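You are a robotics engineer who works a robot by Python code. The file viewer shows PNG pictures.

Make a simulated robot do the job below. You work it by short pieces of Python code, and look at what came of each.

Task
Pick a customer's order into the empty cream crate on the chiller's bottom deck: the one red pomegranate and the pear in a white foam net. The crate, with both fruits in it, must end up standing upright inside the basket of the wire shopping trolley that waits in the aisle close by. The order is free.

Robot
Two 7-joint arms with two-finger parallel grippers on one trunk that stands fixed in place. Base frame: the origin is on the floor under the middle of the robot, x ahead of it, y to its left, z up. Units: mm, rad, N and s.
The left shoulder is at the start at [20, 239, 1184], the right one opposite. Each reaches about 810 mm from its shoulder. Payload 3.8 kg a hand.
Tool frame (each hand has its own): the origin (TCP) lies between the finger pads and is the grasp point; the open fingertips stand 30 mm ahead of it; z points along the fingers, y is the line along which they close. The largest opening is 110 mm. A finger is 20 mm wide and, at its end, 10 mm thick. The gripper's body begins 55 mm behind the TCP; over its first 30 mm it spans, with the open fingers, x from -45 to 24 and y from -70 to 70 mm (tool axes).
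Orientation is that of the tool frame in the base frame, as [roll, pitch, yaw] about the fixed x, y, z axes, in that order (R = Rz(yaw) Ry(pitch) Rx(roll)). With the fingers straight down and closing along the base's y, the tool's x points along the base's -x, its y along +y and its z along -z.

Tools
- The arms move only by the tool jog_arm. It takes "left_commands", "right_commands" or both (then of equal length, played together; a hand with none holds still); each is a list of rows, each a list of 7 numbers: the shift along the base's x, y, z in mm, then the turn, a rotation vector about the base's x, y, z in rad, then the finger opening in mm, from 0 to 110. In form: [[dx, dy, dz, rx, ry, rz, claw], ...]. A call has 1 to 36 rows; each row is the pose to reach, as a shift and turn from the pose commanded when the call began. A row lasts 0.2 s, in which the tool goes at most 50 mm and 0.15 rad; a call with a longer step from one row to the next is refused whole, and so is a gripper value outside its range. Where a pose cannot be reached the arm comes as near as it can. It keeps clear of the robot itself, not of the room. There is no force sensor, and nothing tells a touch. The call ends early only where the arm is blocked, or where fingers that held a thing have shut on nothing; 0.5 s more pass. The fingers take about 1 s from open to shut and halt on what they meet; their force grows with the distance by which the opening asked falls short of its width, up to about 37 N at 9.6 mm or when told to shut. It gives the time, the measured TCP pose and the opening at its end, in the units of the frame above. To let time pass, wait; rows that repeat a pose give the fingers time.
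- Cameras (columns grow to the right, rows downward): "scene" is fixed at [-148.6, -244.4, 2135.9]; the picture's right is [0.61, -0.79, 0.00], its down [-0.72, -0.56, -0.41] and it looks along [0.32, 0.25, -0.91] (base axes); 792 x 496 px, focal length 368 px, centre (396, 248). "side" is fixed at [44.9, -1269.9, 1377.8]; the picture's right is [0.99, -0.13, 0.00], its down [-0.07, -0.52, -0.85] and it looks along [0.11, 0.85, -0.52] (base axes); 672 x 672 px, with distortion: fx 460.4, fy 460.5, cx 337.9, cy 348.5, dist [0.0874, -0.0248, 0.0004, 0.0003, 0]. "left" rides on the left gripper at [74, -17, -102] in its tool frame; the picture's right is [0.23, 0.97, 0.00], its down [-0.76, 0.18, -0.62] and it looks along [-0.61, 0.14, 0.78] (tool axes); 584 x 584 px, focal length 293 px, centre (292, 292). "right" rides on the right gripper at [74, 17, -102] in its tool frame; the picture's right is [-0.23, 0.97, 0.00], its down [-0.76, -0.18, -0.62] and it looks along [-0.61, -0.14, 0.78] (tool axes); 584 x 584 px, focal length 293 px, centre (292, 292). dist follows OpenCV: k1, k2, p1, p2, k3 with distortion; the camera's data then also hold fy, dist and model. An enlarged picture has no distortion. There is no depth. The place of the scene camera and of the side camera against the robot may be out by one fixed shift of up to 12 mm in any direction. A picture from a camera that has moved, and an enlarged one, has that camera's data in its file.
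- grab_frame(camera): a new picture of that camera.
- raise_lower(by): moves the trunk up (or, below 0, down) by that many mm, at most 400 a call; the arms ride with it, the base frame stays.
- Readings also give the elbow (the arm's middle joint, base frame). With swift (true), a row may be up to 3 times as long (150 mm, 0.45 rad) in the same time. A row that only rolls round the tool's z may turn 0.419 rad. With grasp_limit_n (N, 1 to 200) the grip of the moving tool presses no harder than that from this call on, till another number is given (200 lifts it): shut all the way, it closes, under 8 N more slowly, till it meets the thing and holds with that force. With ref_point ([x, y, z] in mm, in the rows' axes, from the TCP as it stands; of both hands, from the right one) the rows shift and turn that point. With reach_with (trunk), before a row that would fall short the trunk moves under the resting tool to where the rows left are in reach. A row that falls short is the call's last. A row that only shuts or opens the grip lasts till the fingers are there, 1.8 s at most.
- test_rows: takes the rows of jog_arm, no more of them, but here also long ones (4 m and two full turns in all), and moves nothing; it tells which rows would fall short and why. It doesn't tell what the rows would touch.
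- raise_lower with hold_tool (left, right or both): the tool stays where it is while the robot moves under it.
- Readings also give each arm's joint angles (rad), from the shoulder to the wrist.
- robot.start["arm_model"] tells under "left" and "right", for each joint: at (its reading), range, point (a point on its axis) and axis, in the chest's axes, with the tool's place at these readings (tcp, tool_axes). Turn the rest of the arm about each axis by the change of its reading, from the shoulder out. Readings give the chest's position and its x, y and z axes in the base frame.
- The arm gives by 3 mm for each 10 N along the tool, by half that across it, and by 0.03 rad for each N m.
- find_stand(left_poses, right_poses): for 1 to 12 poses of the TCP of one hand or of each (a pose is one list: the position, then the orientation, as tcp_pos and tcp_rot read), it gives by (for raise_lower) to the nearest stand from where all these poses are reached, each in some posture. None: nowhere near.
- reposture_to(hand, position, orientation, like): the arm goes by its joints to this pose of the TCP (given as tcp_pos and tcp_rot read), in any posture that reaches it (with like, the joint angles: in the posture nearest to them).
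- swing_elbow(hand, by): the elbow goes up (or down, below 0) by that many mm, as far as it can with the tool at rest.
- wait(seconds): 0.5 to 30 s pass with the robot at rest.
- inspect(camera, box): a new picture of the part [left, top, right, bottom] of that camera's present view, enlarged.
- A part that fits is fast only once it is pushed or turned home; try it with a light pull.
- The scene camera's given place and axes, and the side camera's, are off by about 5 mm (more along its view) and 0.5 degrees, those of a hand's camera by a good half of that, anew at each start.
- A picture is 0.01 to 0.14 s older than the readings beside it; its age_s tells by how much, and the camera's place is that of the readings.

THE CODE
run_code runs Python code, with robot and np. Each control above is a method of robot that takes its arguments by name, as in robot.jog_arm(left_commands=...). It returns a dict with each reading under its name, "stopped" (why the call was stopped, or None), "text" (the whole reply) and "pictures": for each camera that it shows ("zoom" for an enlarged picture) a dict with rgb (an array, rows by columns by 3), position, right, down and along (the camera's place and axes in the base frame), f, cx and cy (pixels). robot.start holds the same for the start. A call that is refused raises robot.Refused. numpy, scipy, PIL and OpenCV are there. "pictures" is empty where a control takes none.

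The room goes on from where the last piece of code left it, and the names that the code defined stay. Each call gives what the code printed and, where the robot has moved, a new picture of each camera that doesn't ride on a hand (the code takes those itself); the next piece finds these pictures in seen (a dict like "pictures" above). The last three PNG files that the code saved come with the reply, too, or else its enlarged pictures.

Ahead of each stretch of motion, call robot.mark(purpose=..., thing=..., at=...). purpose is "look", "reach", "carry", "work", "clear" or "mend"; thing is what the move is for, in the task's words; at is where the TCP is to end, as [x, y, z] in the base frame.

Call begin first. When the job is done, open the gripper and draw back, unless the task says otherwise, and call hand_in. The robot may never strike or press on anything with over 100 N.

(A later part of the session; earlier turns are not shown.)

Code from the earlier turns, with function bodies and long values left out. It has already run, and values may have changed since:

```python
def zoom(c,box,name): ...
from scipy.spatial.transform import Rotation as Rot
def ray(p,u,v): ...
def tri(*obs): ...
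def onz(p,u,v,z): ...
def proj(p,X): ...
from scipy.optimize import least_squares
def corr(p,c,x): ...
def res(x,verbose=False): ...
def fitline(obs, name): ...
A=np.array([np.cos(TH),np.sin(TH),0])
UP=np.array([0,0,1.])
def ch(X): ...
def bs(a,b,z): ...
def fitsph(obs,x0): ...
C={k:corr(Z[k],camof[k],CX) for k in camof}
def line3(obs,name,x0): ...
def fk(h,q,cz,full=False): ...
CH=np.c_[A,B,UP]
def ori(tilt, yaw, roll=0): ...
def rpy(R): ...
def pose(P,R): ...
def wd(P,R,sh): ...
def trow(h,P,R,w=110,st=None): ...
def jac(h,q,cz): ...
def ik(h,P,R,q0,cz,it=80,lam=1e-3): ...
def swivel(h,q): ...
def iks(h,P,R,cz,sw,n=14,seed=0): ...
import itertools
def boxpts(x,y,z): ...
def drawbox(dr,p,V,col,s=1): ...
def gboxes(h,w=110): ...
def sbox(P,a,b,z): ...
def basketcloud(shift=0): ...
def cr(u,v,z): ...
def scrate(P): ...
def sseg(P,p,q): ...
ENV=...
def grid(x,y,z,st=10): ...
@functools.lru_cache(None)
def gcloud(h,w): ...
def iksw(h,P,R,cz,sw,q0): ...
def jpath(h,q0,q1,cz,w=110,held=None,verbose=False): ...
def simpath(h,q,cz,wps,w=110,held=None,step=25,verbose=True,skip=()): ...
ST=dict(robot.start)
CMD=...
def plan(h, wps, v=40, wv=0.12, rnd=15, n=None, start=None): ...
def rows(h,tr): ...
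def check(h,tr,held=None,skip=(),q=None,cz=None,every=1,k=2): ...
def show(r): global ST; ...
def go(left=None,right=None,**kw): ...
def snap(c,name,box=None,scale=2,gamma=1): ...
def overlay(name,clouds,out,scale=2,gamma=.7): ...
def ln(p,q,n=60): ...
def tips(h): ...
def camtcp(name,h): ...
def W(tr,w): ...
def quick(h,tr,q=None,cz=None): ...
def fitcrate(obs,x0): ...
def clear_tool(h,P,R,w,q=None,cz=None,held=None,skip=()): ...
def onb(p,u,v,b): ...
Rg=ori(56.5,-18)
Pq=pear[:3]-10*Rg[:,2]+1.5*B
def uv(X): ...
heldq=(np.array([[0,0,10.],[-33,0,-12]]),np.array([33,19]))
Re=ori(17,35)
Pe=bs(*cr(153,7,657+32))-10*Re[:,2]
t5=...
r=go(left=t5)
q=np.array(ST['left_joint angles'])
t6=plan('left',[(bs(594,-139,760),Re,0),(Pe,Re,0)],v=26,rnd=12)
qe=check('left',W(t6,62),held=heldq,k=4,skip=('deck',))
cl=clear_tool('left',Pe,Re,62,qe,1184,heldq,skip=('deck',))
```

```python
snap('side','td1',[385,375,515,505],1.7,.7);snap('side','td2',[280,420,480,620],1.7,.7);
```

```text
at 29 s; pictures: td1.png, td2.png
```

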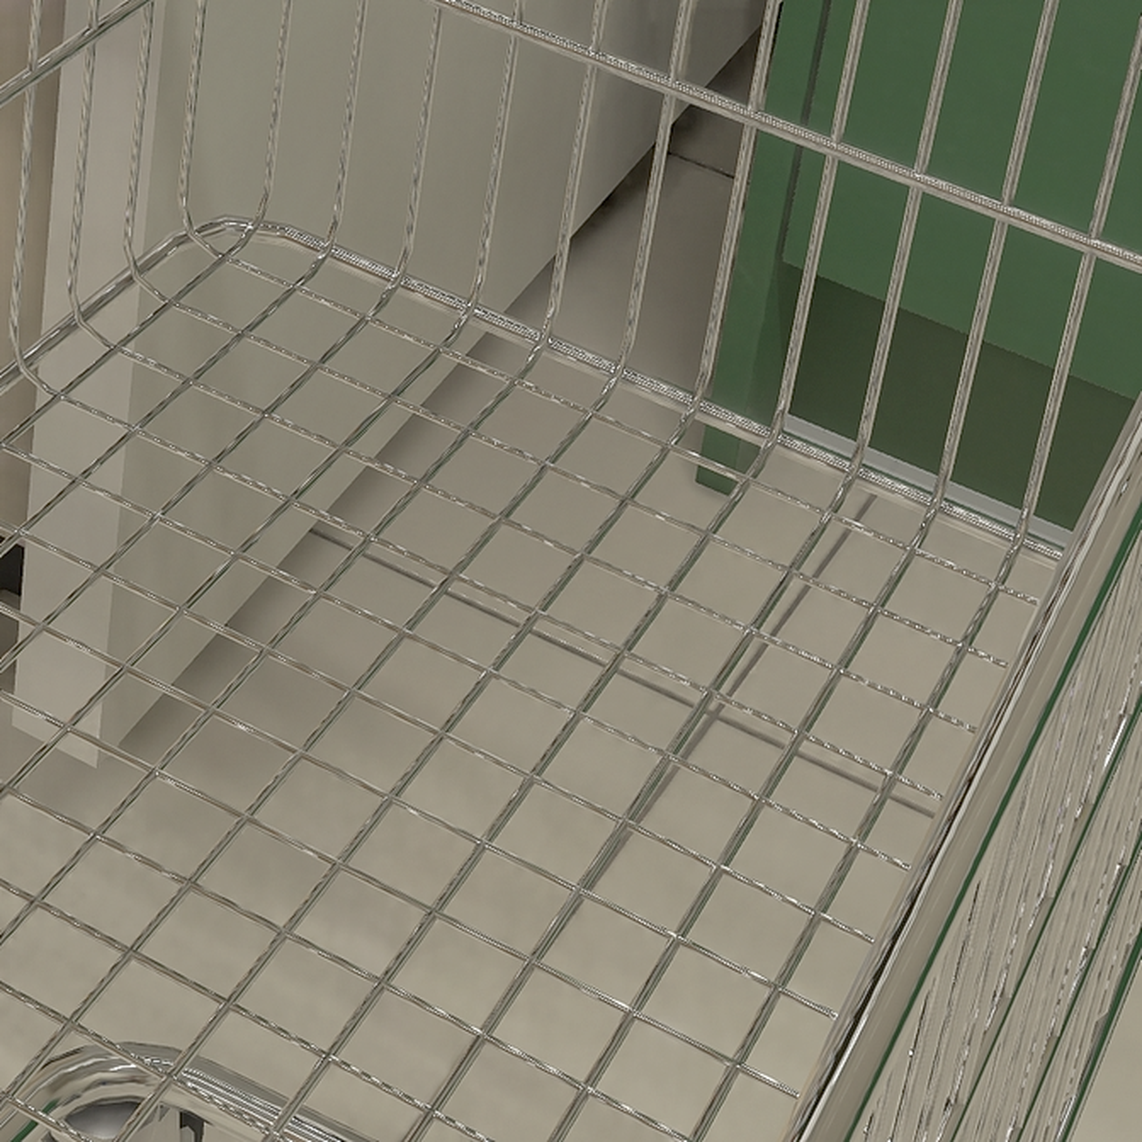

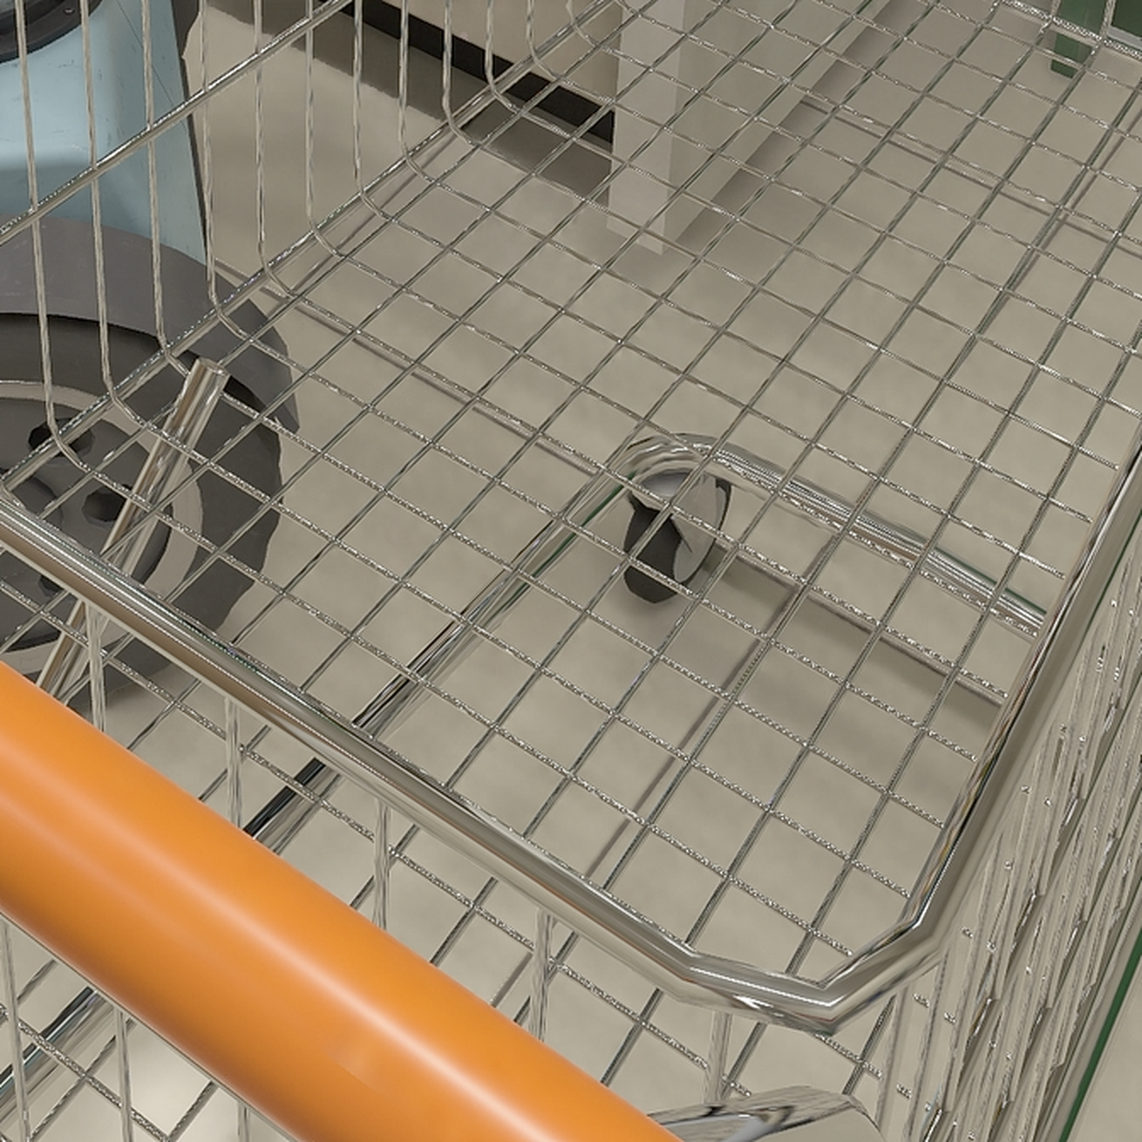

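```python
sc={'ts1':1.6,'ts2':1.6,'tr1':2,'td1':1.7,'td2':1.7}
def S_(o):return [(k,u/sc.get(k,1),v/sc.get(k,1)) for k,u,v in o]
np.set_printoptions(precision=3)
lb=line3(S_([('tr1',162,2),('tr1',885,540),('tr1',540,282),('td1',2,385),('td1',175,244),('td2',2,488),('td2',610,2),('ts1',268,500),('ts1',302,790),('ts2',98,2),('ts2',168,690),('L',2,40),('L',55,103)]),'left bottom',[-420,520,-.05,0])
rb=line3(S_([('tr1',2,772),('tr1',615,1016),('ts1',857,70),('ts1',1130,790),('ts2',840,2),('ts2',1058,565)]),'right bottom',[-780,520,0.05,0])
lt=line3(S_([('tr1',2,363),('tr1',625,728),('ts1',412,280),('ts1',484,790),('ts2',260,2),('ts2',377,790),('t1',2,138),('t1',220,45),('t2',60,132),('t2',370,2)]),'left top',[-410,880,-0.05,-.07])
rt=line3([('t1',608,165),('t1',372,670),('t3',480,90),('t3',683,494),('e',600,470),('R',3,290),('R',90,311)],'right top',[-790,880,0,0])
fitline(S_([('td1',280,232),('td1',1060,550),('ts1',515,24),('t3',190,189),('t3',305,176),('tr1',915,640),('tr1',762,1035)]),'front bottom')
for o in [[('td2',210,367),('ts2',158,65)],[('ts1',1075,766),('tr1',8,740)]]:
    X,e=tri(*[(C[k],u,v) for k,u,v in S_(o)]);print('strut',ch(X),e)
np.set_printoptions(precision=2)
```

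```text
left bottom [-405.365  496.791   -0.094    0.017] [ 3.2 -1.   0.7  0.2 -0.4  0.3  1.3 -3.7 -1.3 -0.1 -0.4  1.3  0.4]
right bottom [-788.774  513.989    0.062   -0.039] [-0.   0.   0.5  0.3 -1.4  0.7]
left top [-404.449  874.147   -0.095   -0.079] [ 1.4 -1.1  0.7 -0.5 -0.5  0.   0.5 -0.4 -0.3  0.2]
right top [-797.548  875.736    0.091   -0.07 ] [ 0.2  0.2 -1.1  1.4 -1.2  1.4 -0.7]
front bottom 45.16 [186.5 502. ] [-0.9  1.7 -0.1  0.1 -1.7  0.5  0.6]
strut [-251.9 -410.1  506.8] [0.1, 0.1]
strut [-250.1 -788.8  509.9] [1.6, 1.6]
at 29 s; pictures: none, as the robot has not moved
```

```python
def strolley(P):
    a=P[:,0];top=881-0.077*a;out=[]
    for b0,k in((-404.5,-.095),(-797,.091)):
        Q=np.c_[a,P[:,1]-(b0+k*a),P[:,2]-top];out.append(sbox(Q,(-620,195),(-7,7),(-420,0)))
    out.append(sbox(P,(180,200),(-785,-415),(480,868)));out.append(sbox(P,(-760,-590),(-880,-330),(480,1060)))
    return np.min(out,0)
ENV['trolley']=strolley
VG=43.;TG=3.
Rc=ori(TG,5.2,90);Pc=bs(*cr(3.0,VG,718))
print('tool x',Rc[:,0]@CH,'tool y',Rc[:,1]@CH)
cr_pts=np.array([bs(*cr(u,v,z)) for u in np.linspace(0,302,13) for v in np.linspace(-102,102,9) for z in (653,708,763) if u in(0,302) or abs(v)==102])
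heldc=((cr_pts-Pc)@Rc,0)
def cpose(a,b,z,yaw,pitch):
    # pose of TCP with the crate's grip point at (a,b,z), crate yaw, far end raised by pitch
    return bs(a,b,z),ori(TG+pitch,yaw,90)
for cz in (1019,):
    q0,_=ik('right',CMD['right'][0]+(cz-1184)*UP,CMD['right'][1],ST['right_joint angles'],cz);st=(CMD['right'][0]+(cz-1184)*UP,CMD['right'][1],110.)
    ta=plan('right',[(Pc+120*UP-5*A,Rc,26),(Pc,Rc,26)],start=st);qa=check('right',ta,q=q0,cz=cz,every=4,k=4)
    tb=plan('right',[(*cpose(440,-113,765,5,4),8),(*cpose(300,-135,800,4,5),8),(*cpose(250,-165,950,-3,5),8),(*cpose(170,-300,1020,-15,5),8),(*cpose(-20,-490,1020,-15,5),8),(*cpose(-170,-557,990,-3,5),8),(*cpose(-180,-557,800,0,5),8),(*cpose(-180,-557,570,0,3),8)],start=ta[-1],rnd=30,v=42)
    print(len(tb));qb=check('right',tb,q=qa,cz=cz,every=2,held=heldc,skip=('crate','pom'),k=3)
```

```text
tool x [-0.09  1.   -0.  ] tool y [0.99 0.09 0.05]
0 [ 341.2 -247.  1054.3] [ 1.96 -0.04 -1.38  1.18 -1.26  1.87 -1.8 ] sw 4 e 0.0 [(177, 'upper', 'trolley'), (204, 'body', 'panel'), (210, 'elbow', 'trolley'), (211, 'wrist', 'panel')]
4 [ 393.6 -178.2  943.6] [ 1.82 -0.23 -1.51  1.13 -1.36  1.64 -1.39] sw 7 e 0.0 [(152, 'fing', 'crate'), (152, 'fing', 'lowwall'), (171, 'fing', 'pom'), (175, 'upper', 'trolley')]
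8 [ 443.7 -113.3  823.9] [ 1.57 -0.4  -1.59  0.85 -1.58  1.51 -1.11] sw 1 e 109.2 [(32, 'fing', 'crate'), (57, 'fing', 'pom'), (116, 'body', 'crate'), (126, 'body', 'pom')]
12 [ 448.6 -112.6  718. ] [ 1.28 -0.4  -1.58  0.72 -1.86  1.43 -1.17] sw -11 e 160.7 [(0, 'fing', 'pom'), (4, 'fing', 'crate'), (10, 'body', 'crate'), (25, 'body', 'pom')]
worst [(0, 'fing', 'pom'), (1, 'fing', 'pom'), (4, 'fing', 'crate')]
35
0 [ 443.9 -113.1  732.8] [ 1.31 -0.4  -1.57  0.81 -1.86  1.44 -1.13] sw -11 e 113.7 [(8, 'held', 'deck'), (19, 'held', 'lowwall'), (35, 'held', 'wall')]
2 [ 396.9 -119.8  774.9] [ 1.37 -0.29 -1.54  1.27 -1.86  1.5  -0.88] sw -10 e 0.1 [(13, 'held', 'lowwall'), (31, 'held', 'wall'), (38, 'held', 'sh1')]
4 [ 320.7 -132.4  799.1] [ 1.39 -0.08 -1.51  1.7  -1.85  1.58 -0.66] sw -10 e 0.0 [(0, 'held', 'lowwall'), (20, 'held', 'wall'), (24, 'held', 'lip1')]
6 [ 279.8 -147.2  861.1] [ 1.47  0.01 -1.4   1.89 -1.73  1.7  -0.53] sw -10 e 0.0 [(21, 'held', 'lowwall'), (43, 'held', 'wall'), (54, 'elbow', 'trolley')]
8 [ 252.6 -166.9  935.2] [ 1.58  0.07 -1.24  1.96 -1.56  1.81 -0.44] sw -11 e 0.0 [(74, 'held', 'panel'), (78, 'held', 'wall'), (86, 'held', 'lip1')]
10 [ 216.6 -221.3  979.1] [ 1.63  0.24 -1.13  2.03 -1.44  1.89 -0.41] sw -13 e 0.0 [(68, 'held', 'trolley'), (90, 'held', 'panel'), (109, 'elbow', 'trolley')]
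12 [ 176.4 -286.5 1011. ] [ 1.65  0.45 -1.03  2.07 -1.34  1.97 -0.45] sw -16 e 0.0 [(76, 'held', 'trolley'), (107, 'upper', 'trolley'), (117, 'held', 'panel')]
14 [ 122.6 -347.4 1019.9] [ 1.63  0.69 -0.96  2.13 -1.28  2.01 -0.59] sw -20 e 0.2 [(82, 'held', 'trolley'), (97, 'upper', 'trolley'), (125, 'elbow', 'trolley')]
16 [  63.5 -406.5 1020. ] [ 1.61  0.97 -0.92  2.16 -1.24  2.01 -0.83] sw -22 e 0.2 [(79, 'held', 'trolley'), (88, 'upper', 'trolley'), (111, 'fing', 'trolley')]
18 [   4.  -465.  1019.7] [ 1.59  1.21 -0.92  2.1  -1.25  2.01 -1.12] sw -23 e 0.2 [(75, 'held', 'trolley'), (82, 'upper', 'trolley'), (104, 'elbow', 'trolley')]
20 [ -64.2 -509.5 1011.1] [ 1.52  1.45 -0.89  2.05 -1.27  1.99 -1.48] sw -23 e 0.0 [(75, 'upper', 'trolley'), (76, 'held', 'trolley'), (81, 'elbow', 'trolley')]
22 [-137.6 -542.5  994.6] [ 1.46  1.67 -0.92  1.97 -1.28  1.92 -1.88] sw -19 e 0.0 [(65, 'elbow', 'trolley'), (75, 'upper', 'trolley'), (88, 'held', 'trolley')]
24 [-172.1 -556.7  940.3] [ 1.39  1.83 -1.08  1.98 -1.32  1.73 -2.11] sw -9 e 0.0 [(57, 'held', 'trolley'), (64, 'elbow', 'trolley'), (77, 'upper', 'trolley')]
26 [-177.  -557.   857.3] [ 1.31  1.89 -1.3   2.03 -1.41  1.45 -2.19] sw 3 e 0.0 [(53, 'held', 'trolley'), (65, 'elbow', 'trolley'), (79, 'upper', 'trolley')]
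28 [-179.8 -557.   773.8] [ 1.23  1.86 -1.5   2.02 -1.51  1.19 -2.22] sw 13 e 0.0 [(56, 'held', 'trolley'), (61, 'cam', 'trolley'), (63, 'elbow', 'trolley')]
30 [-180.  -557.   690.2] [ 1.15  1.75 -1.68  1.93 -1.61  0.96 -2.2 ] sw 23 e 0.0 [(52, 'elbow', 'trolley'), (57, 'held', 'trolley'), (61, 'cam', 'trolley')]
32 [-180.  -557.   609.2] [ 1.06  1.59 -1.81  1.78 -1.67  0.74 -2.16] sw 33 e 0.0 [(37, 'elbow', 'trolley'), (46, 'upper', 'trolley'), (56, 'fore', 'trolley')]
34 [-180. -557.  570.] [ 1.01  1.5  -1.87  1.68 -1.67  0.64 -2.16] sw 37 e 0.0 [(30, 'elbow', 'trolley'), (34, 'upper', 'trolley'), (56, 'fore', 'trolley')]
worst [(-5, 'held', 'lowwall'), (0, 'held', 'lowwall'), (6, 'held', 'lowwall')]
at 29 s; pictures: none, as the robot has not moved
```

```python
def cori(tilt,yaw,lean=0):
    R=ori(tilt,yaw,90);return Rot.from_rotvec(R[:,1]*np.radians(lean)).as_matrix()@R
def bestq2(P,R,cz):
    best=None
    for sw in(-20,-10,0,10,20):
        def r(q):
            p,T=fk('right',q,cz);return np.r_[(P-p)/300,Rot.from_matrix(R@T.T).as_rotvec(),np.radians(swivel('right',q)-sw)*.1]
        s=least_squares(r,[1.4,-.35,-1.55,.8,-1.7,1.45,-1.2],max_nfev=40)
        if s.cost<1e-7 and(best is None or s.x[1]>best[1][1]):best=(sw,s.x)
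    return best
print((cori(5,5,10)[:,2]@CH))
for cz in(1020,980):
  for v,tilt,lean in[(-64,3,0),(-64,5,0),(-64,7,0),(-64,5,8),(-40,5,0),(-40,7,0),(-40,5,10),(-40,7,10),(-15,7,0),(-15,7,10),(-15,9,10),(45,12,10)]:
    R=cori(tilt,5.2,lean);P=bs(*cr(4,v,718));print(cz,v,tilt,lean,bestq2(P,R,cz),robot.find_stand(right_poses=[pose(P,R)])['text'] if cz==980 else '')
out=[]
for a,b,z in itertools.product((440,490),(70,130),(900,1050,1200)):
  for tilt,yaw in((10,20),(10,-30),(30,-30)):
    tr=plan('left',[(bs(588,-140,780),Re,80),(bs(545,-115,870),ori(15,20),80),(bs(a,b,z),ori(tilt,yaw),80)],start=(Pe,Re,80.),rnd=20)
    m,lim,em,sw,q=quick('left',tr)
    if em<1 and lim>.02:
        cl=min(clear_tool('left',tr[-1][0]-d*UP,tr[-1][1],80,q,1184-d)[0] for d in(0,60,120,190));print((a,b,z,tilt,yaw),m,lim,sw,q,cl)
```

```text
[ 0.07  0.18 -0.98]
1020 -64 3 0 (-10, array([ 1.32, -0.47, -1.56,  0.5 , -1.79,  1.39, -1.47])) 
1020 -64 5 0 (-10, array([ 1.32, -0.41, -1.56,  0.61, -1.81,  1.36, -1.41])) 
1020 -64 7 0 (-10, array([ 1.32, -0.37, -1.56,  0.7 , -1.83,  1.34, -1.36])) 
1020 -64 5 8 (-10, array([ 1.32, -0.41, -1.55,  0.52, -1.65,  1.34, -1.53])) 
1020 -40 5 0 (-10, array([ 1.32, -0.43, -1.57,  0.66, -1.82,  1.37, -1.34])) 
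1020 -40 7 0 (-10, array([ 1.31, -0.39, -1.57,  0.74, -1.84,  1.34, -1.3 ])) 
1020 -40 5 10 (-10, array([ 1.32, -0.42, -1.56,  0.57, -1.63,  1.33, -1.48])) 
1020 -40 7 10 (-10, array([ 1.31, -0.37, -1.56,  0.67, -1.64,  1.3 , -1.44])) 
1020 -15 7 0 (-10, array([ 1.31, -0.42, -1.59,  0.76, -1.84,  1.35, -1.24])) 
1020 -15 7 10 (-10, array([ 1.31, -0.39, -1.57,  0.71, -1.66,  1.29, -1.37])) 
1020 -15 9 10 (-10, array([ 1.31, -0.35, -1.58,  0.79, -1.68,  1.26, -1.34])) 
1020 45 12 10 (-10, array([ 1.29, -0.38, -1.61,  0.92, -1.75,  1.21, -1.16])) 
980 -64 3 0 (-10, array([ 1.39, -0.43, -1.51,  0.6 , -1.78,  1.46, -1.41])) by: None
980 -64 5 0 (-10, array([ 1.39, -0.38, -1.51,  0.7 , -1.79,  1.43, -1.37])) by: None
980 -64 7 0 (-10, array([ 1.38, -0.34, -1.52,  0.77, -1.81,  1.41, -1.33])) by: None
980 -64 5 8 (-10, array([ 1.39, -0.37, -1.51,  0.63, -1.65,  1.41, -1.47])) by: None
980 -40 5 0 (-10, array([ 1.38, -0.4 , -1.52,  0.73, -1.8 ,  1.44, -1.31])) by: None
980 -40 7 0 (-10, array([ 1.38, -0.37, -1.53,  0.81, -1.82,  1.41, -1.27])) by: None
980 -40 5 10 (-10, array([ 1.38, -0.38, -1.51,  0.67, -1.62,  1.4 , -1.42])) by: None
980 -40 7 10 (-10, array([ 1.38, -0.34, -1.52,  0.75, -1.63,  1.36, -1.39])) by: None
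980 -15 7 0 (-10, array([ 1.37, -0.4 , -1.54,  0.83, -1.82,  1.42, -1.21])) by: None
980 -15 7 10 (-10, array([ 1.37, -0.36, -1.53,  0.79, -1.64,  1.36, -1.32])) by: None
980 -15 9 10 (-10, array([ 1.37, -0.33, -1.53,  0.85, -1.66,  1.33, -1.29])) by: None
980 45 12 10 (-10, array([ 1.35, -0.37, -1.56,  0.98, -1.73,  1.27, -1.12])) by: None
(440, 70, 900, 10, 20) 101 0.05 10 [ 1.57  1.49 -1.99  2.46  1.09 -1.41  2.18] (-8, 'body', 'dragon')
(440, 70, 900, 10, -30) 101 0.03 10 [ 1.62  1.61 -2.04  2.48  1.06 -1.26  1.23] (-22, 'body', 'dragon')
(490, 70, 900, 10, 20) 101 0.21 10 [ 1.6   1.5  -1.96  2.3   1.16 -1.37  2.01] (-22, 'body', 'dragon')
(490, 70, 900, 10, -30) 101 0.19 10 [ 1.64  1.6  -2.01  2.32  1.15 -1.22  1.06] (-29, 'body', 'dragon')
(490, 70, 900, 30, -30) 101 0.03 13 [ 1.59  1.72 -2.12  2.48  0.6  -1.07  1.32] (-41, 'body', 'dragon')
(490, 70, 1050, 10, 20) 101 0.17 -5 [ 1.93  1.54 -1.73  2.34  1.55 -1.77  1.92] (10, 'elbow', 'basket2')
(490, 70, 1050, 10, -30) 101 0.15 -7 [ 1.96  1.64 -1.74  2.36  1.56 -1.65  0.98] (17, 'body', 'basket')
(490, 70, 1200, 30, -30) 101 0.11 -24 [ 2.28  1.58 -1.51  2.36  1.67 -1.85  1.01] (20, 'elbow', 'basket2')
(490, 130, 900, 10, 20) 101 0.16 10 [ 1.6   1.72 -1.97  2.35  1.12 -1.35  1.84] (-60, 'fing', 'dragon')
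(490, 130, 900, 10, -30) 101 0.16 9 [ 1.62  1.83 -1.99  2.35  1.16 -1.2   0.86] (-74, 'fing', 'dragon')
(490, 130, 1050, 10, 20) 101 0.12 -10 [ 1.94  1.76 -1.69  2.39  1.53 -1.82  1.75] (18, 'body', 'basket')
(490, 130, 1050, 10, -30) 101 0.12 -12 [ 1.97  1.86 -1.69  2.39  1.56 -1.71  0.79] (15, 'body', 'basket')
(490, 130, 1200, 30, -30) 101 0.07 -35 [ 2.31  1.76 -1.43  2.37  1.7  -1.93  0.84] (24, 'fing', 'basket')
at 29 s; pictures: scene, side
```

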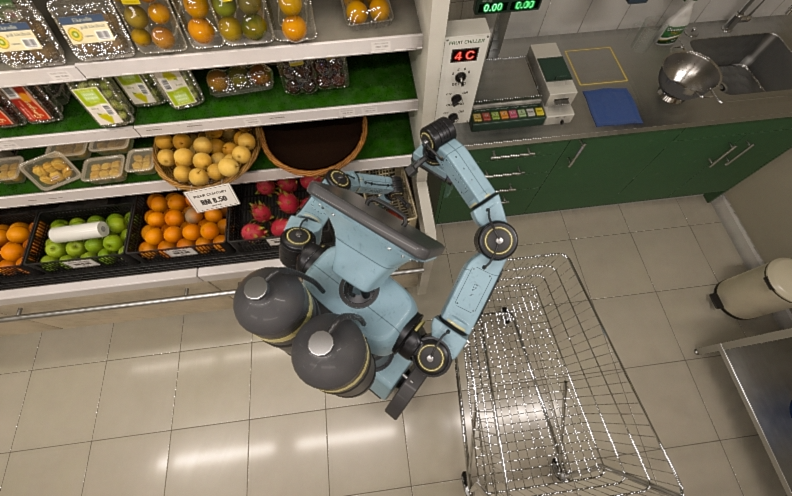

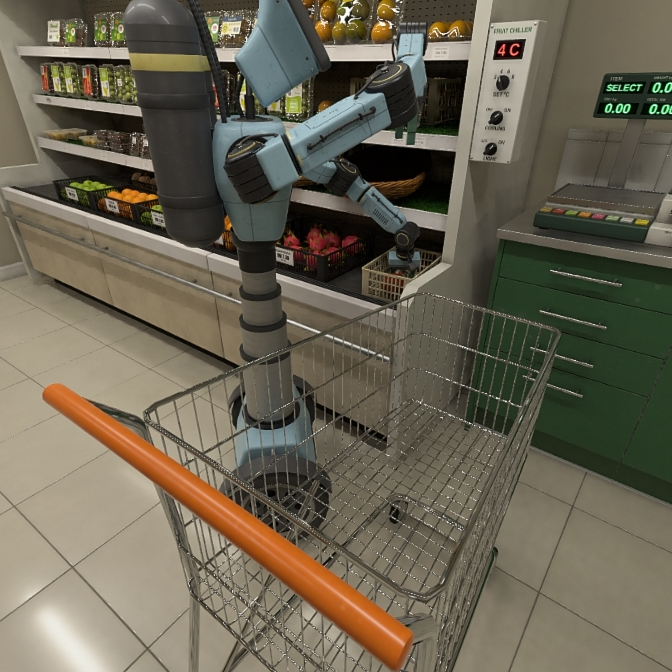

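```python
snap('scene','card',[150,120,340,240],1.4);snap('side','card2',[215,140,375,300],1.4)
for a,b,z in itertools.product((455,470),(60,100),(1070,1100)):
  for tilt,yaw in((8,0),(8,-30),(15,-30)):
    tr=plan('left',[(bs(588,-140,780),Re,80),(bs(545,-115,870),ori(15,20),80),(bs(a,b,z),ori(tilt,yaw),80)],start=(Pe,Re,80.),rnd=20)
    m,lim,em,sw,q=quick('left',tr)
    if em<1 and lim>.02:
        cl=sorted(sum([clear_tool('left',tr[-1][0]-d*UP,tr[-1][1],80,q,1184-d)[:3] for d in(0,60,120,170,225)],[]))[:3];print((a,b,z,tilt,yaw),m,lim,sw,q,ch(fk('left',q,1184,True)[2][3]),cl)
```

```text
(455, 60, 1070, 8, 0) 101 0.09 -7 [ 1.99  1.53 -1.69  2.43  1.67 -1.77  1.68] [ 438.8  352.7 1198.2] [(10, 'elbow', 'basket2'), (10, 'elbow', 'basket2'), (12, 'elbow', 'basket2')]
(455, 60, 1070, 8, -30) 101 0.08 -8 [ 2.01  1.58 -1.7   2.43  1.68 -1.71  1.11] [ 429.3  364.7 1191.8] [(14, 'fing', 'dragon'), (16, 'elbow', 'basket2'), (16, 'elbow', 'basket2')]
(455, 60, 1100, 8, 0) 101 0.12 -9 [ 2.05  1.5  -1.64  2.39  1.75 -1.84  1.68] [ 442.4  347.2 1206.1] [(9, 'elbow', 'basket2'), (9, 'elbow', 'basket2'), (14, 'elbow', 'basket2')]
(455, 60, 1100, 8, -30) 101 0.12 -10 [ 2.06  1.55 -1.65  2.4   1.76 -1.78  1.12] [ 434.   358.7 1199.4] [(13, 'elbow', 'basket2'), (13, 'elbow', 'basket2'), (15, 'elbow', 'basket2')]
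(455, 60, 1100, 15, -30) 101 0.04 -12 [ 2.09  1.6  -1.65  2.48  1.67 -1.74  1.14] [ 425.4  369.1 1192.7] [(19, 'elbow', 'basket2'), (19, 'elbow', 'basket2'), (20, 'elbow', 'basket2')]
(455, 100, 1070, 8, 0) 101 0.05 -11 [ 2.    1.68 -1.66  2.47  1.67 -1.82  1.56] [ 408.   387.5 1178.6] [(14, 'fing', 'dragon'), (30, 'fore', 'basket2'), (30, 'fore', 'basket2')]
(455, 100, 1070, 8, -30) 101 0.05 -12 [ 2.02  1.74 -1.66  2.46  1.68 -1.77  1.  ] [ 397.2  397.2 1171.3] [(14, 'fing', 'dragon'), (36, 'fore', 'basket2'), (36, 'fore', 'basket2')]
(455, 100, 1100, 8, 0) 101 0.08 -14 [ 2.07  1.65 -1.61  2.43  1.76 -1.9   1.58] [ 415.2  380.4 1185.2] [(27, 'fore', 'basket2'), (27, 'fore', 'basket2'), (29, 'elbow', 'basket2')]
(455, 100, 1100, 8, -30) 101 0.09 -16 [ 2.09  1.7  -1.61  2.43  1.77 -1.85  1.01] [ 405.6  389.7 1177.6] [(31, 'fore', 'basket2'), (31, 'fore', 'basket2'), (33, 'fore', 'basket2')]
(470, 60, 1070, 8, 0) 101 0.14 -7 [ 1.98  1.53 -1.7   2.38  1.65 -1.76  1.63] [ 438.8  352.8 1197.7] [(10, 'elbow', 'basket2'), (10, 'elbow', 'basket2'), (12, 'elbow', 'basket2')]
(470, 60, 1070, 8, -30) 101 0.13 -8 [ 2.    1.58 -1.71  2.38  1.66 -1.71  1.07] [ 429.7  364.2 1191.7] [(14, 'fing', 'dragon'), (16, 'elbow', 'basket2'), (16, 'elbow', 'basket2')]
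(470, 60, 1070, 15, -30) 101 0.05 -9 [ 2.02  1.63 -1.71  2.46  1.56 -1.66  1.08] [ 419.8  375.5 1184.9] [(15, 'fing', 'dragon'), (24, 'elbow', 'basket2'), (24, 'elbow', 'basket2')]
(470, 60, 1100, 8, 0) 101 0.17 -9 [ 2.04  1.5  -1.65  2.34  1.73 -1.83  1.63] [ 442.4  347.3 1205.3] [(9, 'elbow', 'basket2'), (9, 'elbow', 'basket2'), (13, 'elbow', 'basket2')]
(470, 60, 1100, 8, -30) 101 0.17 -10 [ 2.06  1.55 -1.65  2.35  1.74 -1.78  1.07] [ 434.3  358.3 1199. ] [(13, 'elbow', 'basket2'), (13, 'elbow', 'basket2'), (15, 'elbow', 'basket2')]
(470, 60, 1100, 15, -30) 101 0.09 -12 [ 2.08  1.6  -1.66  2.43  1.65 -1.74  1.09] [ 425.4  369.2 1192.1] [(19, 'elbow', 'basket2'), (19, 'elbow', 'basket2'), (20, 'elbow', 'basket2')]
(470, 100, 1070, 8, 0) 101 0.1 -11 [ 2.    1.68 -1.67  2.42  1.64 -1.81  1.52] [ 409.2  386.3 1179.1] [(14, 'fing', 'dragon'), (28, 'fore', 'basket2'), (28, 'fore', 'basket2')]
(470, 100, 1070, 8, -30) 101 0.1 -12 [ 2.01  1.73 -1.67  2.41  1.66 -1.76  0.95] [ 399.1  395.6 1172.4] [(14, 'fing', 'dragon'), (30, 'body', 'basket'), (33, 'fore', 'basket2')]
(470, 100, 1100, 8, 0) 101 0.12 -14 [ 2.06  1.64 -1.62  2.38  1.73 -1.89  1.53] [ 416.1  379.5 1185.5] [(25, 'fore', 'basket2'), (25, 'fore', 'basket2'), (28, 'elbow', 'basket2')]
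(470, 100, 1100, 8, -30) 101 0.13 -15 [ 2.08  1.69 -1.62  2.38  1.74 -1.84  0.97] [ 407.   388.4 1178.5] [(28, 'fore', 'basket2'), (28, 'fore', 'basket2'), (30, 'fore', 'basket2')]
(470, 100, 1100, 15, -30) 101 0.06 -17 [ 2.09  1.75 -1.62  2.45  1.66 -1.79  0.96] [ 395.   399.  1169.3] [(39, 'body', 'basket'), (39, 'fing', 'basket'), (39, 'fore', 'basket2')]
at 29 s; pictures: card.png, card2.png
```

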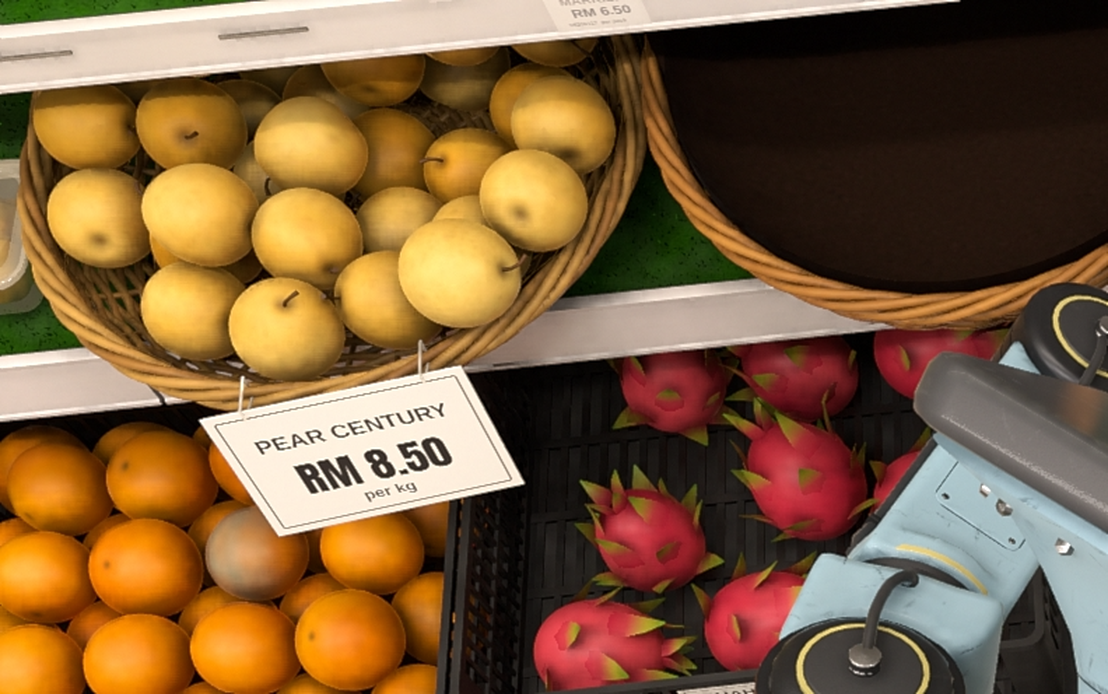

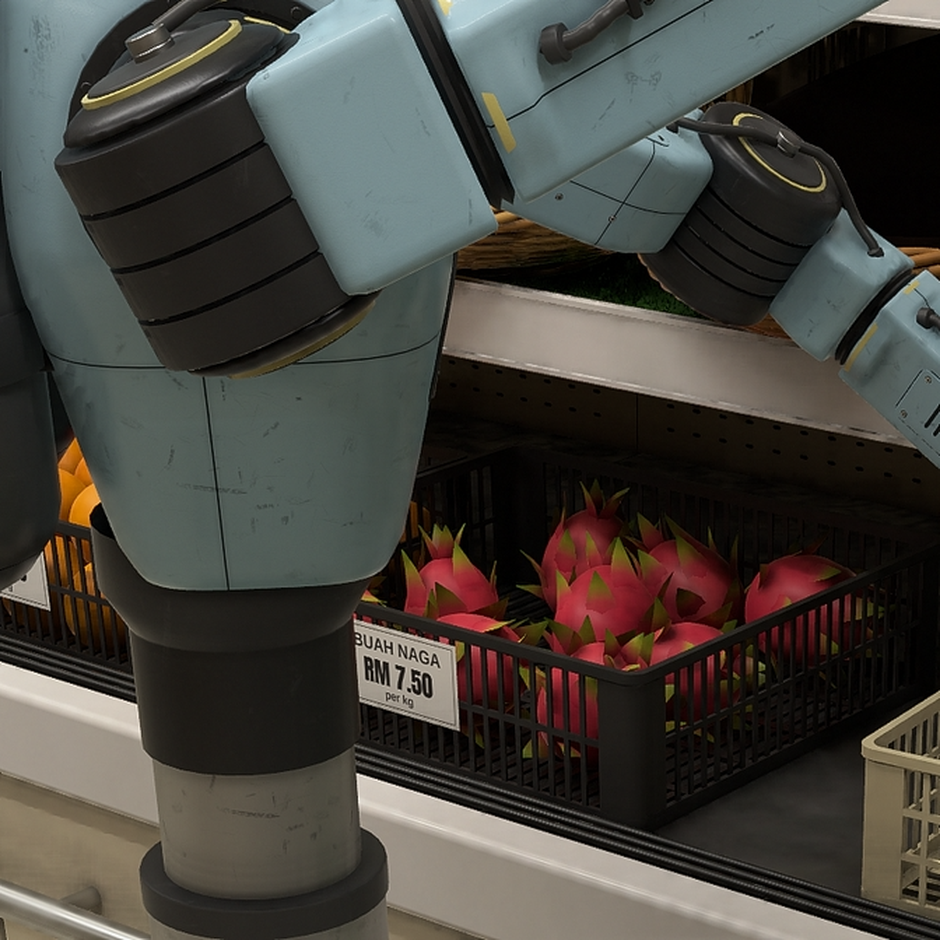

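```python
for z in(880,920,960,1000,1060):print(z,ch(onz(C['card'],523/1.4,484/1.4,z)),ch(onz(C['card'],461/1.4,367/1.4,z)),ch(onz(C['card'],280/1.4,536/1.4,z)))
X,e=tri((C['card2'],628/1.4,676/1.4),(C['L'],316,90));print('dragon corner',ch(X),e)
X,e=tri((C['card2'],615/1.4,600/1.4),(C['card'],805/1.4,480/1.4));print('dragon fruit',ch(X),e)
```

```text
880 [552.4 452.1 880. ] [655. 500. 880.] [532.  614.3 880. ]
920 [526.2 435.5 920. ] [625.4 481.9 920. ] [506.4 592.6 920. ]
960 [499.8 418.9 960. ] [595.9 463.8 960. ] [480.7 570.9 960. ]
1000 [ 473.5  402.3 1000. ] [ 566.4  445.6 1000. ] [ 455.   549.1 1000. ]
1060 [ 434.   377.3 1060. ] [ 522.   418.5 1060. ] [ 416.6  516.5 1060. ]
dragon corner [443.4 124.  766.3] [0.9, 0.9]
dragon fruit [631.6 295.6 729.9] [5.5, 5.5]
at 29 s; pictures: none, as the robot has not moved
```

```python
Ppark=bs(470,100,1105)
tr=[(Pe,Re,78.)]+plan('left',[(bs(588,-140,780),Re,78),(bs(540,-120,870),ori(15,20),78),(Ppark,ori(12,-30),78)],start=(Pe,Re,78.),rnd=20,v=38)
check('left',tr,every=2,k=3,skip=('deck',))
t=robot.test_rows(left_commands=rows('left',tr))['text'];print(t)
if 'every' in t:
    robot.mark(purpose='clear',thing='pear in a white foam net',at=[float(v) for v in Ppark])
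    go(left=tr)
    q=np.array(ST['left_joint angles']);print([clear_tool('left',CMD['left'][0]-d*UP,CMD['left'][1],80,q,1184-d)[0] for d in(0,60,120,170,225)])
snap('right','p9r',[320,10,584,274],2,.8);snap('side','p9s',[345,225,457,337],1.5,.7);
```

```text
0 [ 598.8 -136.5  698.6] [ 1.16  0.49 -1.91  0.96  1.24 -1.06  2.1 ] sw 19 e 0.0 [(14, 'cam', 'crate'), (20, 'fore', 'basket'), (21, 'body', 'pom')]
2 [ 593.  -138.3  742.1] [ 1.26  0.57 -1.91  1.15  1.23 -1.15  2.17] sw 18 e 0.0 [(16, 'fore', 'basket'), (34, 'body', 'crate'), (35, 'fing', 'crate')]
4 [ 571.7 -133.2  810.3] [ 1.4   0.71 -1.91  1.45  1.22 -1.26  2.2 ] sw 16 e 0.0 [(32, 'body', 'lip1'), (34, 'fore', 'basket'), (35, 'body', 'sh1')]
6 [ 540.6 -114.3  872.2] [ 1.52  0.85 -1.91  1.76  1.23 -1.34  2.12] sw 13 e 0.0 [(65, 'body', 'lip1'), (66, 'fore', 'basket'), (70, 'body', 'sh1')]
8 [523.5 -68.2 925.3] [ 1.64  1.05 -1.9   2.02  1.25 -1.4   1.95] sw 11 e 0.1 [(55, 'body', 'basket'), (77, 'fing', 'basket'), (87, 'flange', 'basket')]
10 [507.9 -19.3 977.6] [ 1.77  1.26 -1.87  2.22  1.31 -1.48  1.71] sw 6 e 0.1 [(45, 'body', 'basket'), (49, 'fing', 'basket'), (97, 'flange', 'basket')]
12 [ 492.4   29.7 1029.9] [ 1.9   1.47 -1.8   2.35  1.44 -1.59  1.41] sw -1 e 0.1 [(34, 'fing', 'basket'), (80, 'body', 'basket'), (90, 'elbow', 'basket2')]
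14 [ 477.3   77.1 1080.5] [ 2.04  1.65 -1.68  2.41  1.62 -1.74  1.11] sw -11 e 0.1 [(53, 'fing', 'basket'), (89, 'elbow', 'basket2'), (103, 'upper', 'basket2')]
16 [ 470.  100. 1105.] [ 2.1   1.71 -1.61  2.41  1.71 -1.83  0.97] sw -17 e 0.0 [(73, 'fing', 'basket'), (92, 'elbow', 'basket2'), (106, 'upper', 'basket2')]
worst [(14, 'cam', 'crate'), (16, 'fore', 'basket'), (17, 'fore', 'basket')]
every row is in reach
clock: 32.9
left_tcp_pos: [261.1, 401.7, 1104.5]
left_tcp_rot: [3.139, 0.215, -2.886]
left_width: 77.6
left_joint angles: [2.044, 1.712, -1.56, 2.419, 1.712, -1.817, 0.967]
left_elbow: [4.2, 563.3, 1179.0]
right_tcp_pos: [417.2, 57.6, 1230.9]
right_tcp_rot: [3.141, 0.0, 3.141]
right_width: 109.8
right_joint angles: [1.979, -0.026, -1.365, 1.166, -1.255, 1.895, -1.854]
right_elbow: [312.3, -201.8, 1315.5]
left joints allow a turn about the tool's z of: [3.84, -1.92]
trunk travel left (down, up): [-281.0, 289.0]
chest position: [1.0, 0.6, 1184.0]
chest axes: [[1.0, 0.0, 0.0001], [0.0, 1.0, 0.0], [-0.0001, 0.0, 1.0]]
stopped: None
left ch [ 468.7   99.4 1104.5] err [-1.3 -0.6 -0.5] [-0.03 -0.35 -0.32] elbow [ 401.3  395.3 1179. ]
right ch [ 335.7 -254.3 1230.9] err [0. 0. 0.] [0. 0. 0.] elbow [  78.1 -363.5 1315.5]
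[(73, 'fing', 'basket'), (41, 'fing', 'basket'), (35, 'fore', 'basket2'), (33, 'fore', 'basket2'), (33, 'fore', 'basket2')]
at 33 s; pictures: scene, side, p9r.png, p9s.png
```

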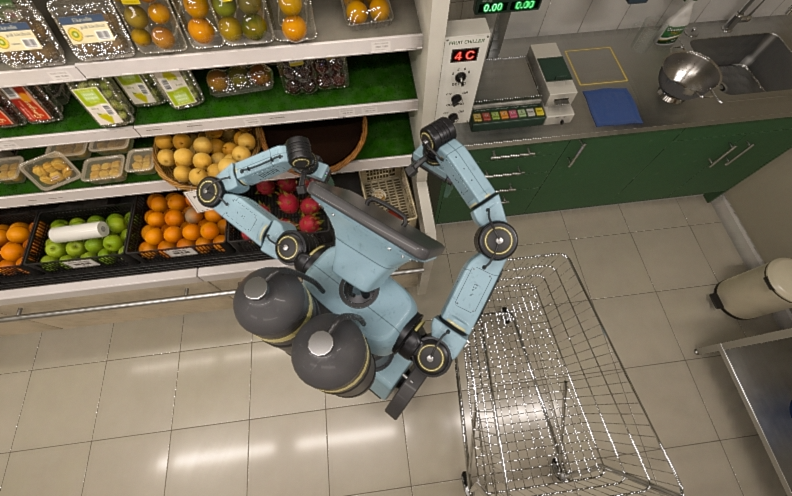

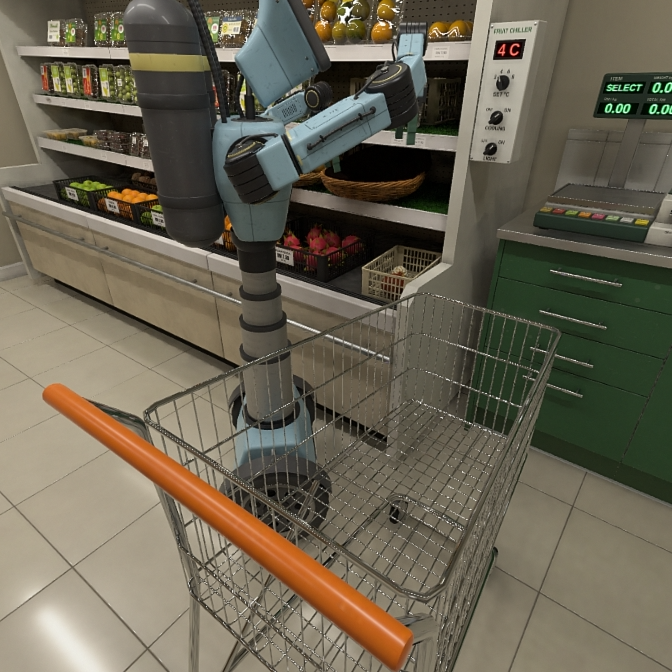

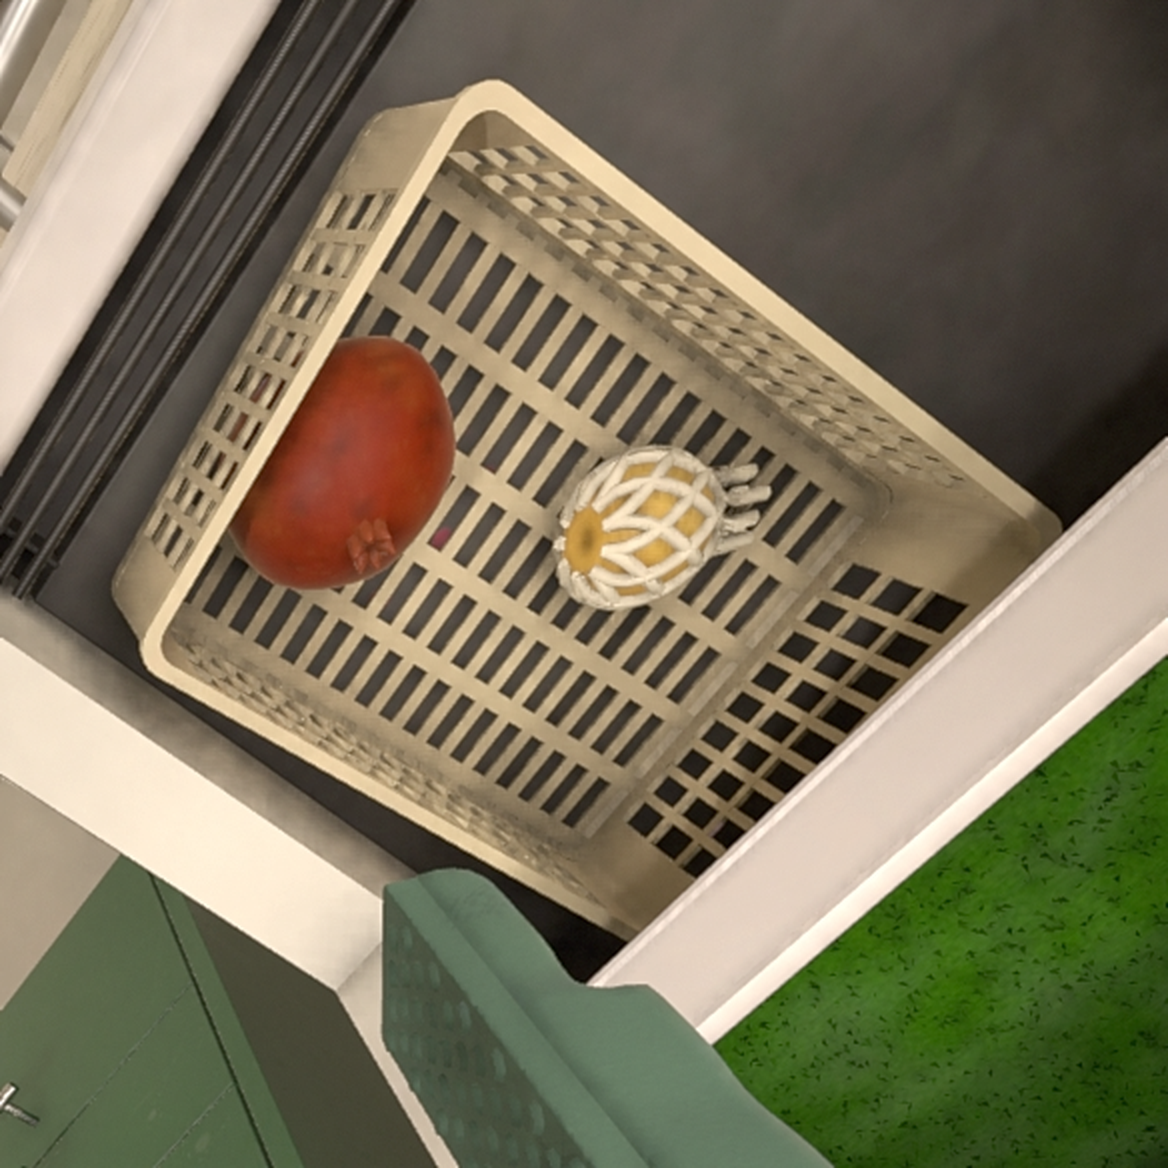

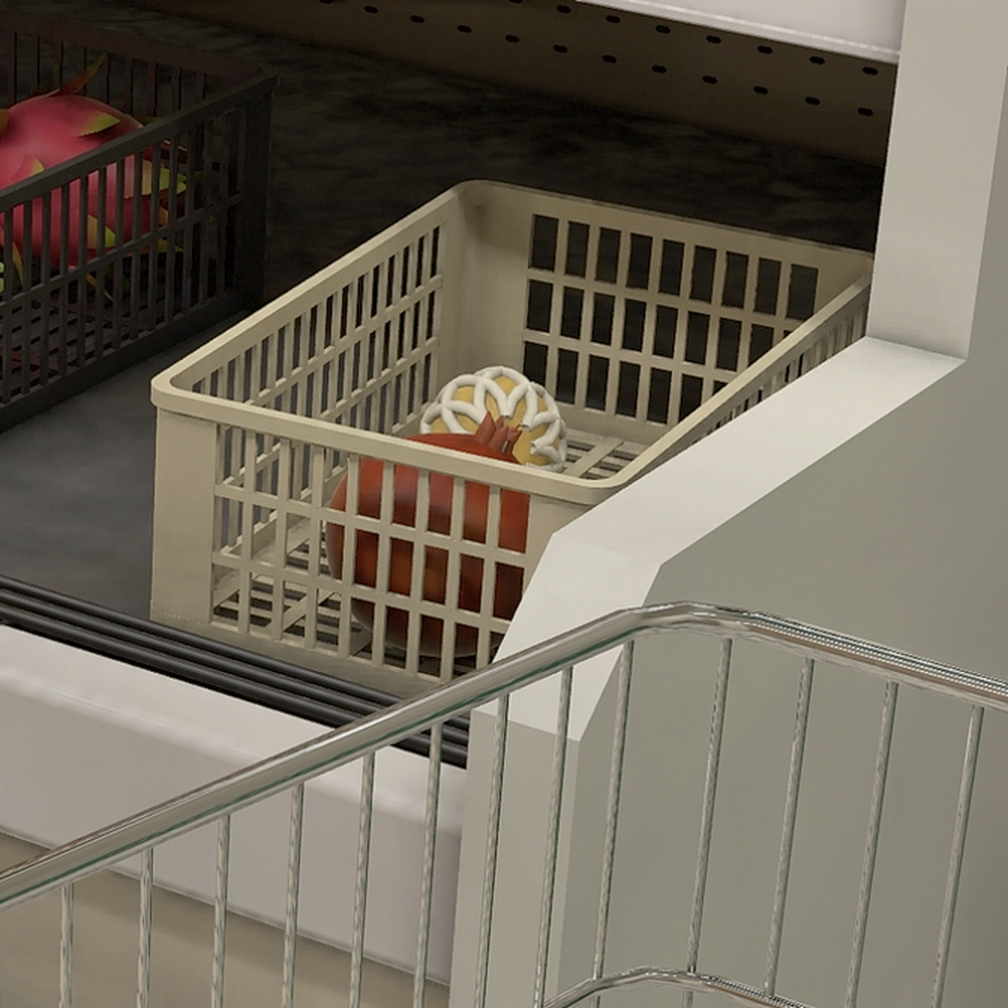

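```python
VG=-64.;TG=6.
Rc=cori(TG,5.2);Pc=bs(*cr(5.0,VG,718))
def trunk(by,**kw):
    z0=ST['trunk travel left (down, up)'][0];r=robot.raise_lower(by=by,**kw);dz=z0-r['trunk travel left (down, up)'][0];print('dz',dz)
    for h in CMD:CMD[h]=(CMD[h][0]+dz*UP,CMD[h][1],CMD[h][2])
    show(r);return r
robot.mark(purpose='reach',thing='cream crate',at=[float(v) for v in Pc])
trunk(-215.)
Ppc=Pc-100*Rc[:,2]+6*A
ta=plan('right',[(Ppc+bs(-14,0,50),Rc,28),(Ppc,Rc,28),(Pc,Rc,28)]);qa=check('right',ta,every=1,k=4)
print(robot.test_rows(right_commands=rows('right',ta))['text'])
for tl in(3,4,5):print(tl,robot.test_rows(right_commands=rows('right',ta+[(Pc,cori(tl,5.2),28.)]))['text'])
```

```text
dz -215.0
clock: 36.2
left_tcp_pos: [261.1, 402.2, 890.7]
left_tcp_rot: [3.137, 0.216, -2.884]
left_width: 77.6
left_joint angles: [2.093, 1.71, -1.606, 2.417, 1.709, -1.826, 0.97]
left_elbow: [6.0, 562.6, 959.9]
right_tcp_pos: [418.9, 59.0, 1017.1]
right_tcp_rot: [3.141, 0.002, 3.141]
right_width: 109.8
right_joint angles: [1.983, -0.024, -1.37, 1.164, -1.25, 1.894, -1.857]
right_elbow: [314.6, -203.3, 1101.2]
trunk travel left (down, up): [-66.0, 504.0]
chest position: [-0.1, -0.3, 969.9]
chest axes: [[1.0, 0.0, 0.0], [0.0, 1.0, 0.0], [0.0, 0.0, 1.0]]
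stopped: None
left ch [469.   99.8 890.7] err [-1.  -0.2  0.7] [ 0.03 -0.45 -0.19] elbow [402.1 393.6 959.9]
right ch [ 337.9 -254.5 1017.1] err [ 2.2 -0.2  1.2] [-0.08 -0.08  0.  ] elbow [  78.7 -366.2 1101.2]
0 [ 342.7 -252.  1006.2] [ 1.97 -0.03 -1.38  1.17 -1.26  1.87 -1.81] sw 4 e 0.0 [(141, 'upper', 'trolley'), (162, 'elbow', 'trolley'), (188, 'fing', 'trolley'), (198, 'fing', 'lowwall')]
1 [ 356.6 -247.5  986.8] [ 1.94 -0.06 -1.41  1.15 -1.28  1.82 -1.72] sw 5 e 0.0 [(139, 'upper', 'trolley'), (155, 'elbow', 'trolley'), (177, 'fing', 'lowwall'), (189, 'body', 'panel')]
2 [ 373.9 -241.9  962.5] [ 1.91 -0.09 -1.44  1.13 -1.31  1.76 -1.62] sw 6 e 0.0 [(138, 'upper', 'trolley'), (146, 'elbow', 'trolley'), (152, 'fing', 'lowwall'), (175, 'fing', 'crate')]
3 [ 391.3 -236.3  938.2] [ 1.87 -0.13 -1.48  1.09 -1.34  1.7  -1.52] sw 6 e 0.0 [(128, 'fing', 'lowwall'), (136, 'upper', 'trolley'), (138, 'elbow', 'trolley'), (149, 'fing', 'crate')]
4 [ 408.6 -230.7  913.9] [ 1.84 -0.18 -1.51  1.04 -1.37  1.65 -1.43] sw 7 e 0.0 [(106, 'fing', 'lowwall'), (124, 'fing', 'crate'), (130, 'elbow', 'trolley'), (135, 'upper', 'trolley')]
5 [ 426.  -225.1  889.6] [ 1.8  -0.23 -1.54  0.97 -1.4   1.59 -1.34] sw 7 e 0.0 [(86, 'fing', 'lowwall'), (99, 'fing', 'crate'), (120, 'fing', 'pom'), (125, 'elbow', 'trolley')]
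6 [ 441.9 -220.6  862.8] [ 1.76 -0.28 -1.57  0.9  -1.43  1.54 -1.28] sw 7 e 0.0 [(68, 'fing', 'lowwall'), (71, 'fing', 'crate'), (91, 'fing', 'pom'), (119, 'elbow', 'trolley')]
7 [ 452.6 -219.9  827.4] [ 1.7  -0.32 -1.61  0.84 -1.46  1.49 -1.29] sw 7 e 0.0 [(36, 'fing', 'crate'), (48, 'fing', 'lowwall'), (58, 'fing', 'pom'), (100, 'body', 'lowwall')]
8 [ 457.1 -219.7  789.6] [ 1.63 -0.33 -1.65  0.81 -1.49  1.44 -1.31] sw 7 e 0.0 [(9, 'fing', 'crate'), (28, 'fing', 'pom'), (43, 'fing', 'lowwall'), (62, 'body', 'lowwall')]
9 [ 458.7 -219.3  753.8] [ 1.57 -0.35 -1.69  0.79 -1.52  1.38 -1.31] sw 6 e 0.0 [(5, 'fing', 'pom'), (7, 'fing', 'crate'), (27, 'body', 'lowwall'), (43, 'fing', 'lowwall')]
10 [ 459.8 -219.1  729.9] [ 1.52 -0.36 -1.71  0.76 -1.53  1.35 -1.33] sw 6 e 0.0 [(0, 'fing', 'pom'), (6, 'fing', 'crate'), (10, 'body', 'lowwall'), (22, 'body', 'crate')]
11 [ 460.3 -219.   718. ] [ 1.5  -0.37 -1.73  0.74 -1.54  1.33 -1.34] sw 6 e 0.0 [(0, 'fing', 'pom'), (5, 'fing', 'crate'), (9, 'body', 'lowwall'), (10, 'body', 'crate')]
worst [(0, 'fing', 'pom'), (0, 'fing', 'pom'), (5, 'fing', 'crate')]
every row is in reach
3 every row is in reach
4 every row is in reach
5 every row is in reach
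at 36 s; pictures: scene, side
```

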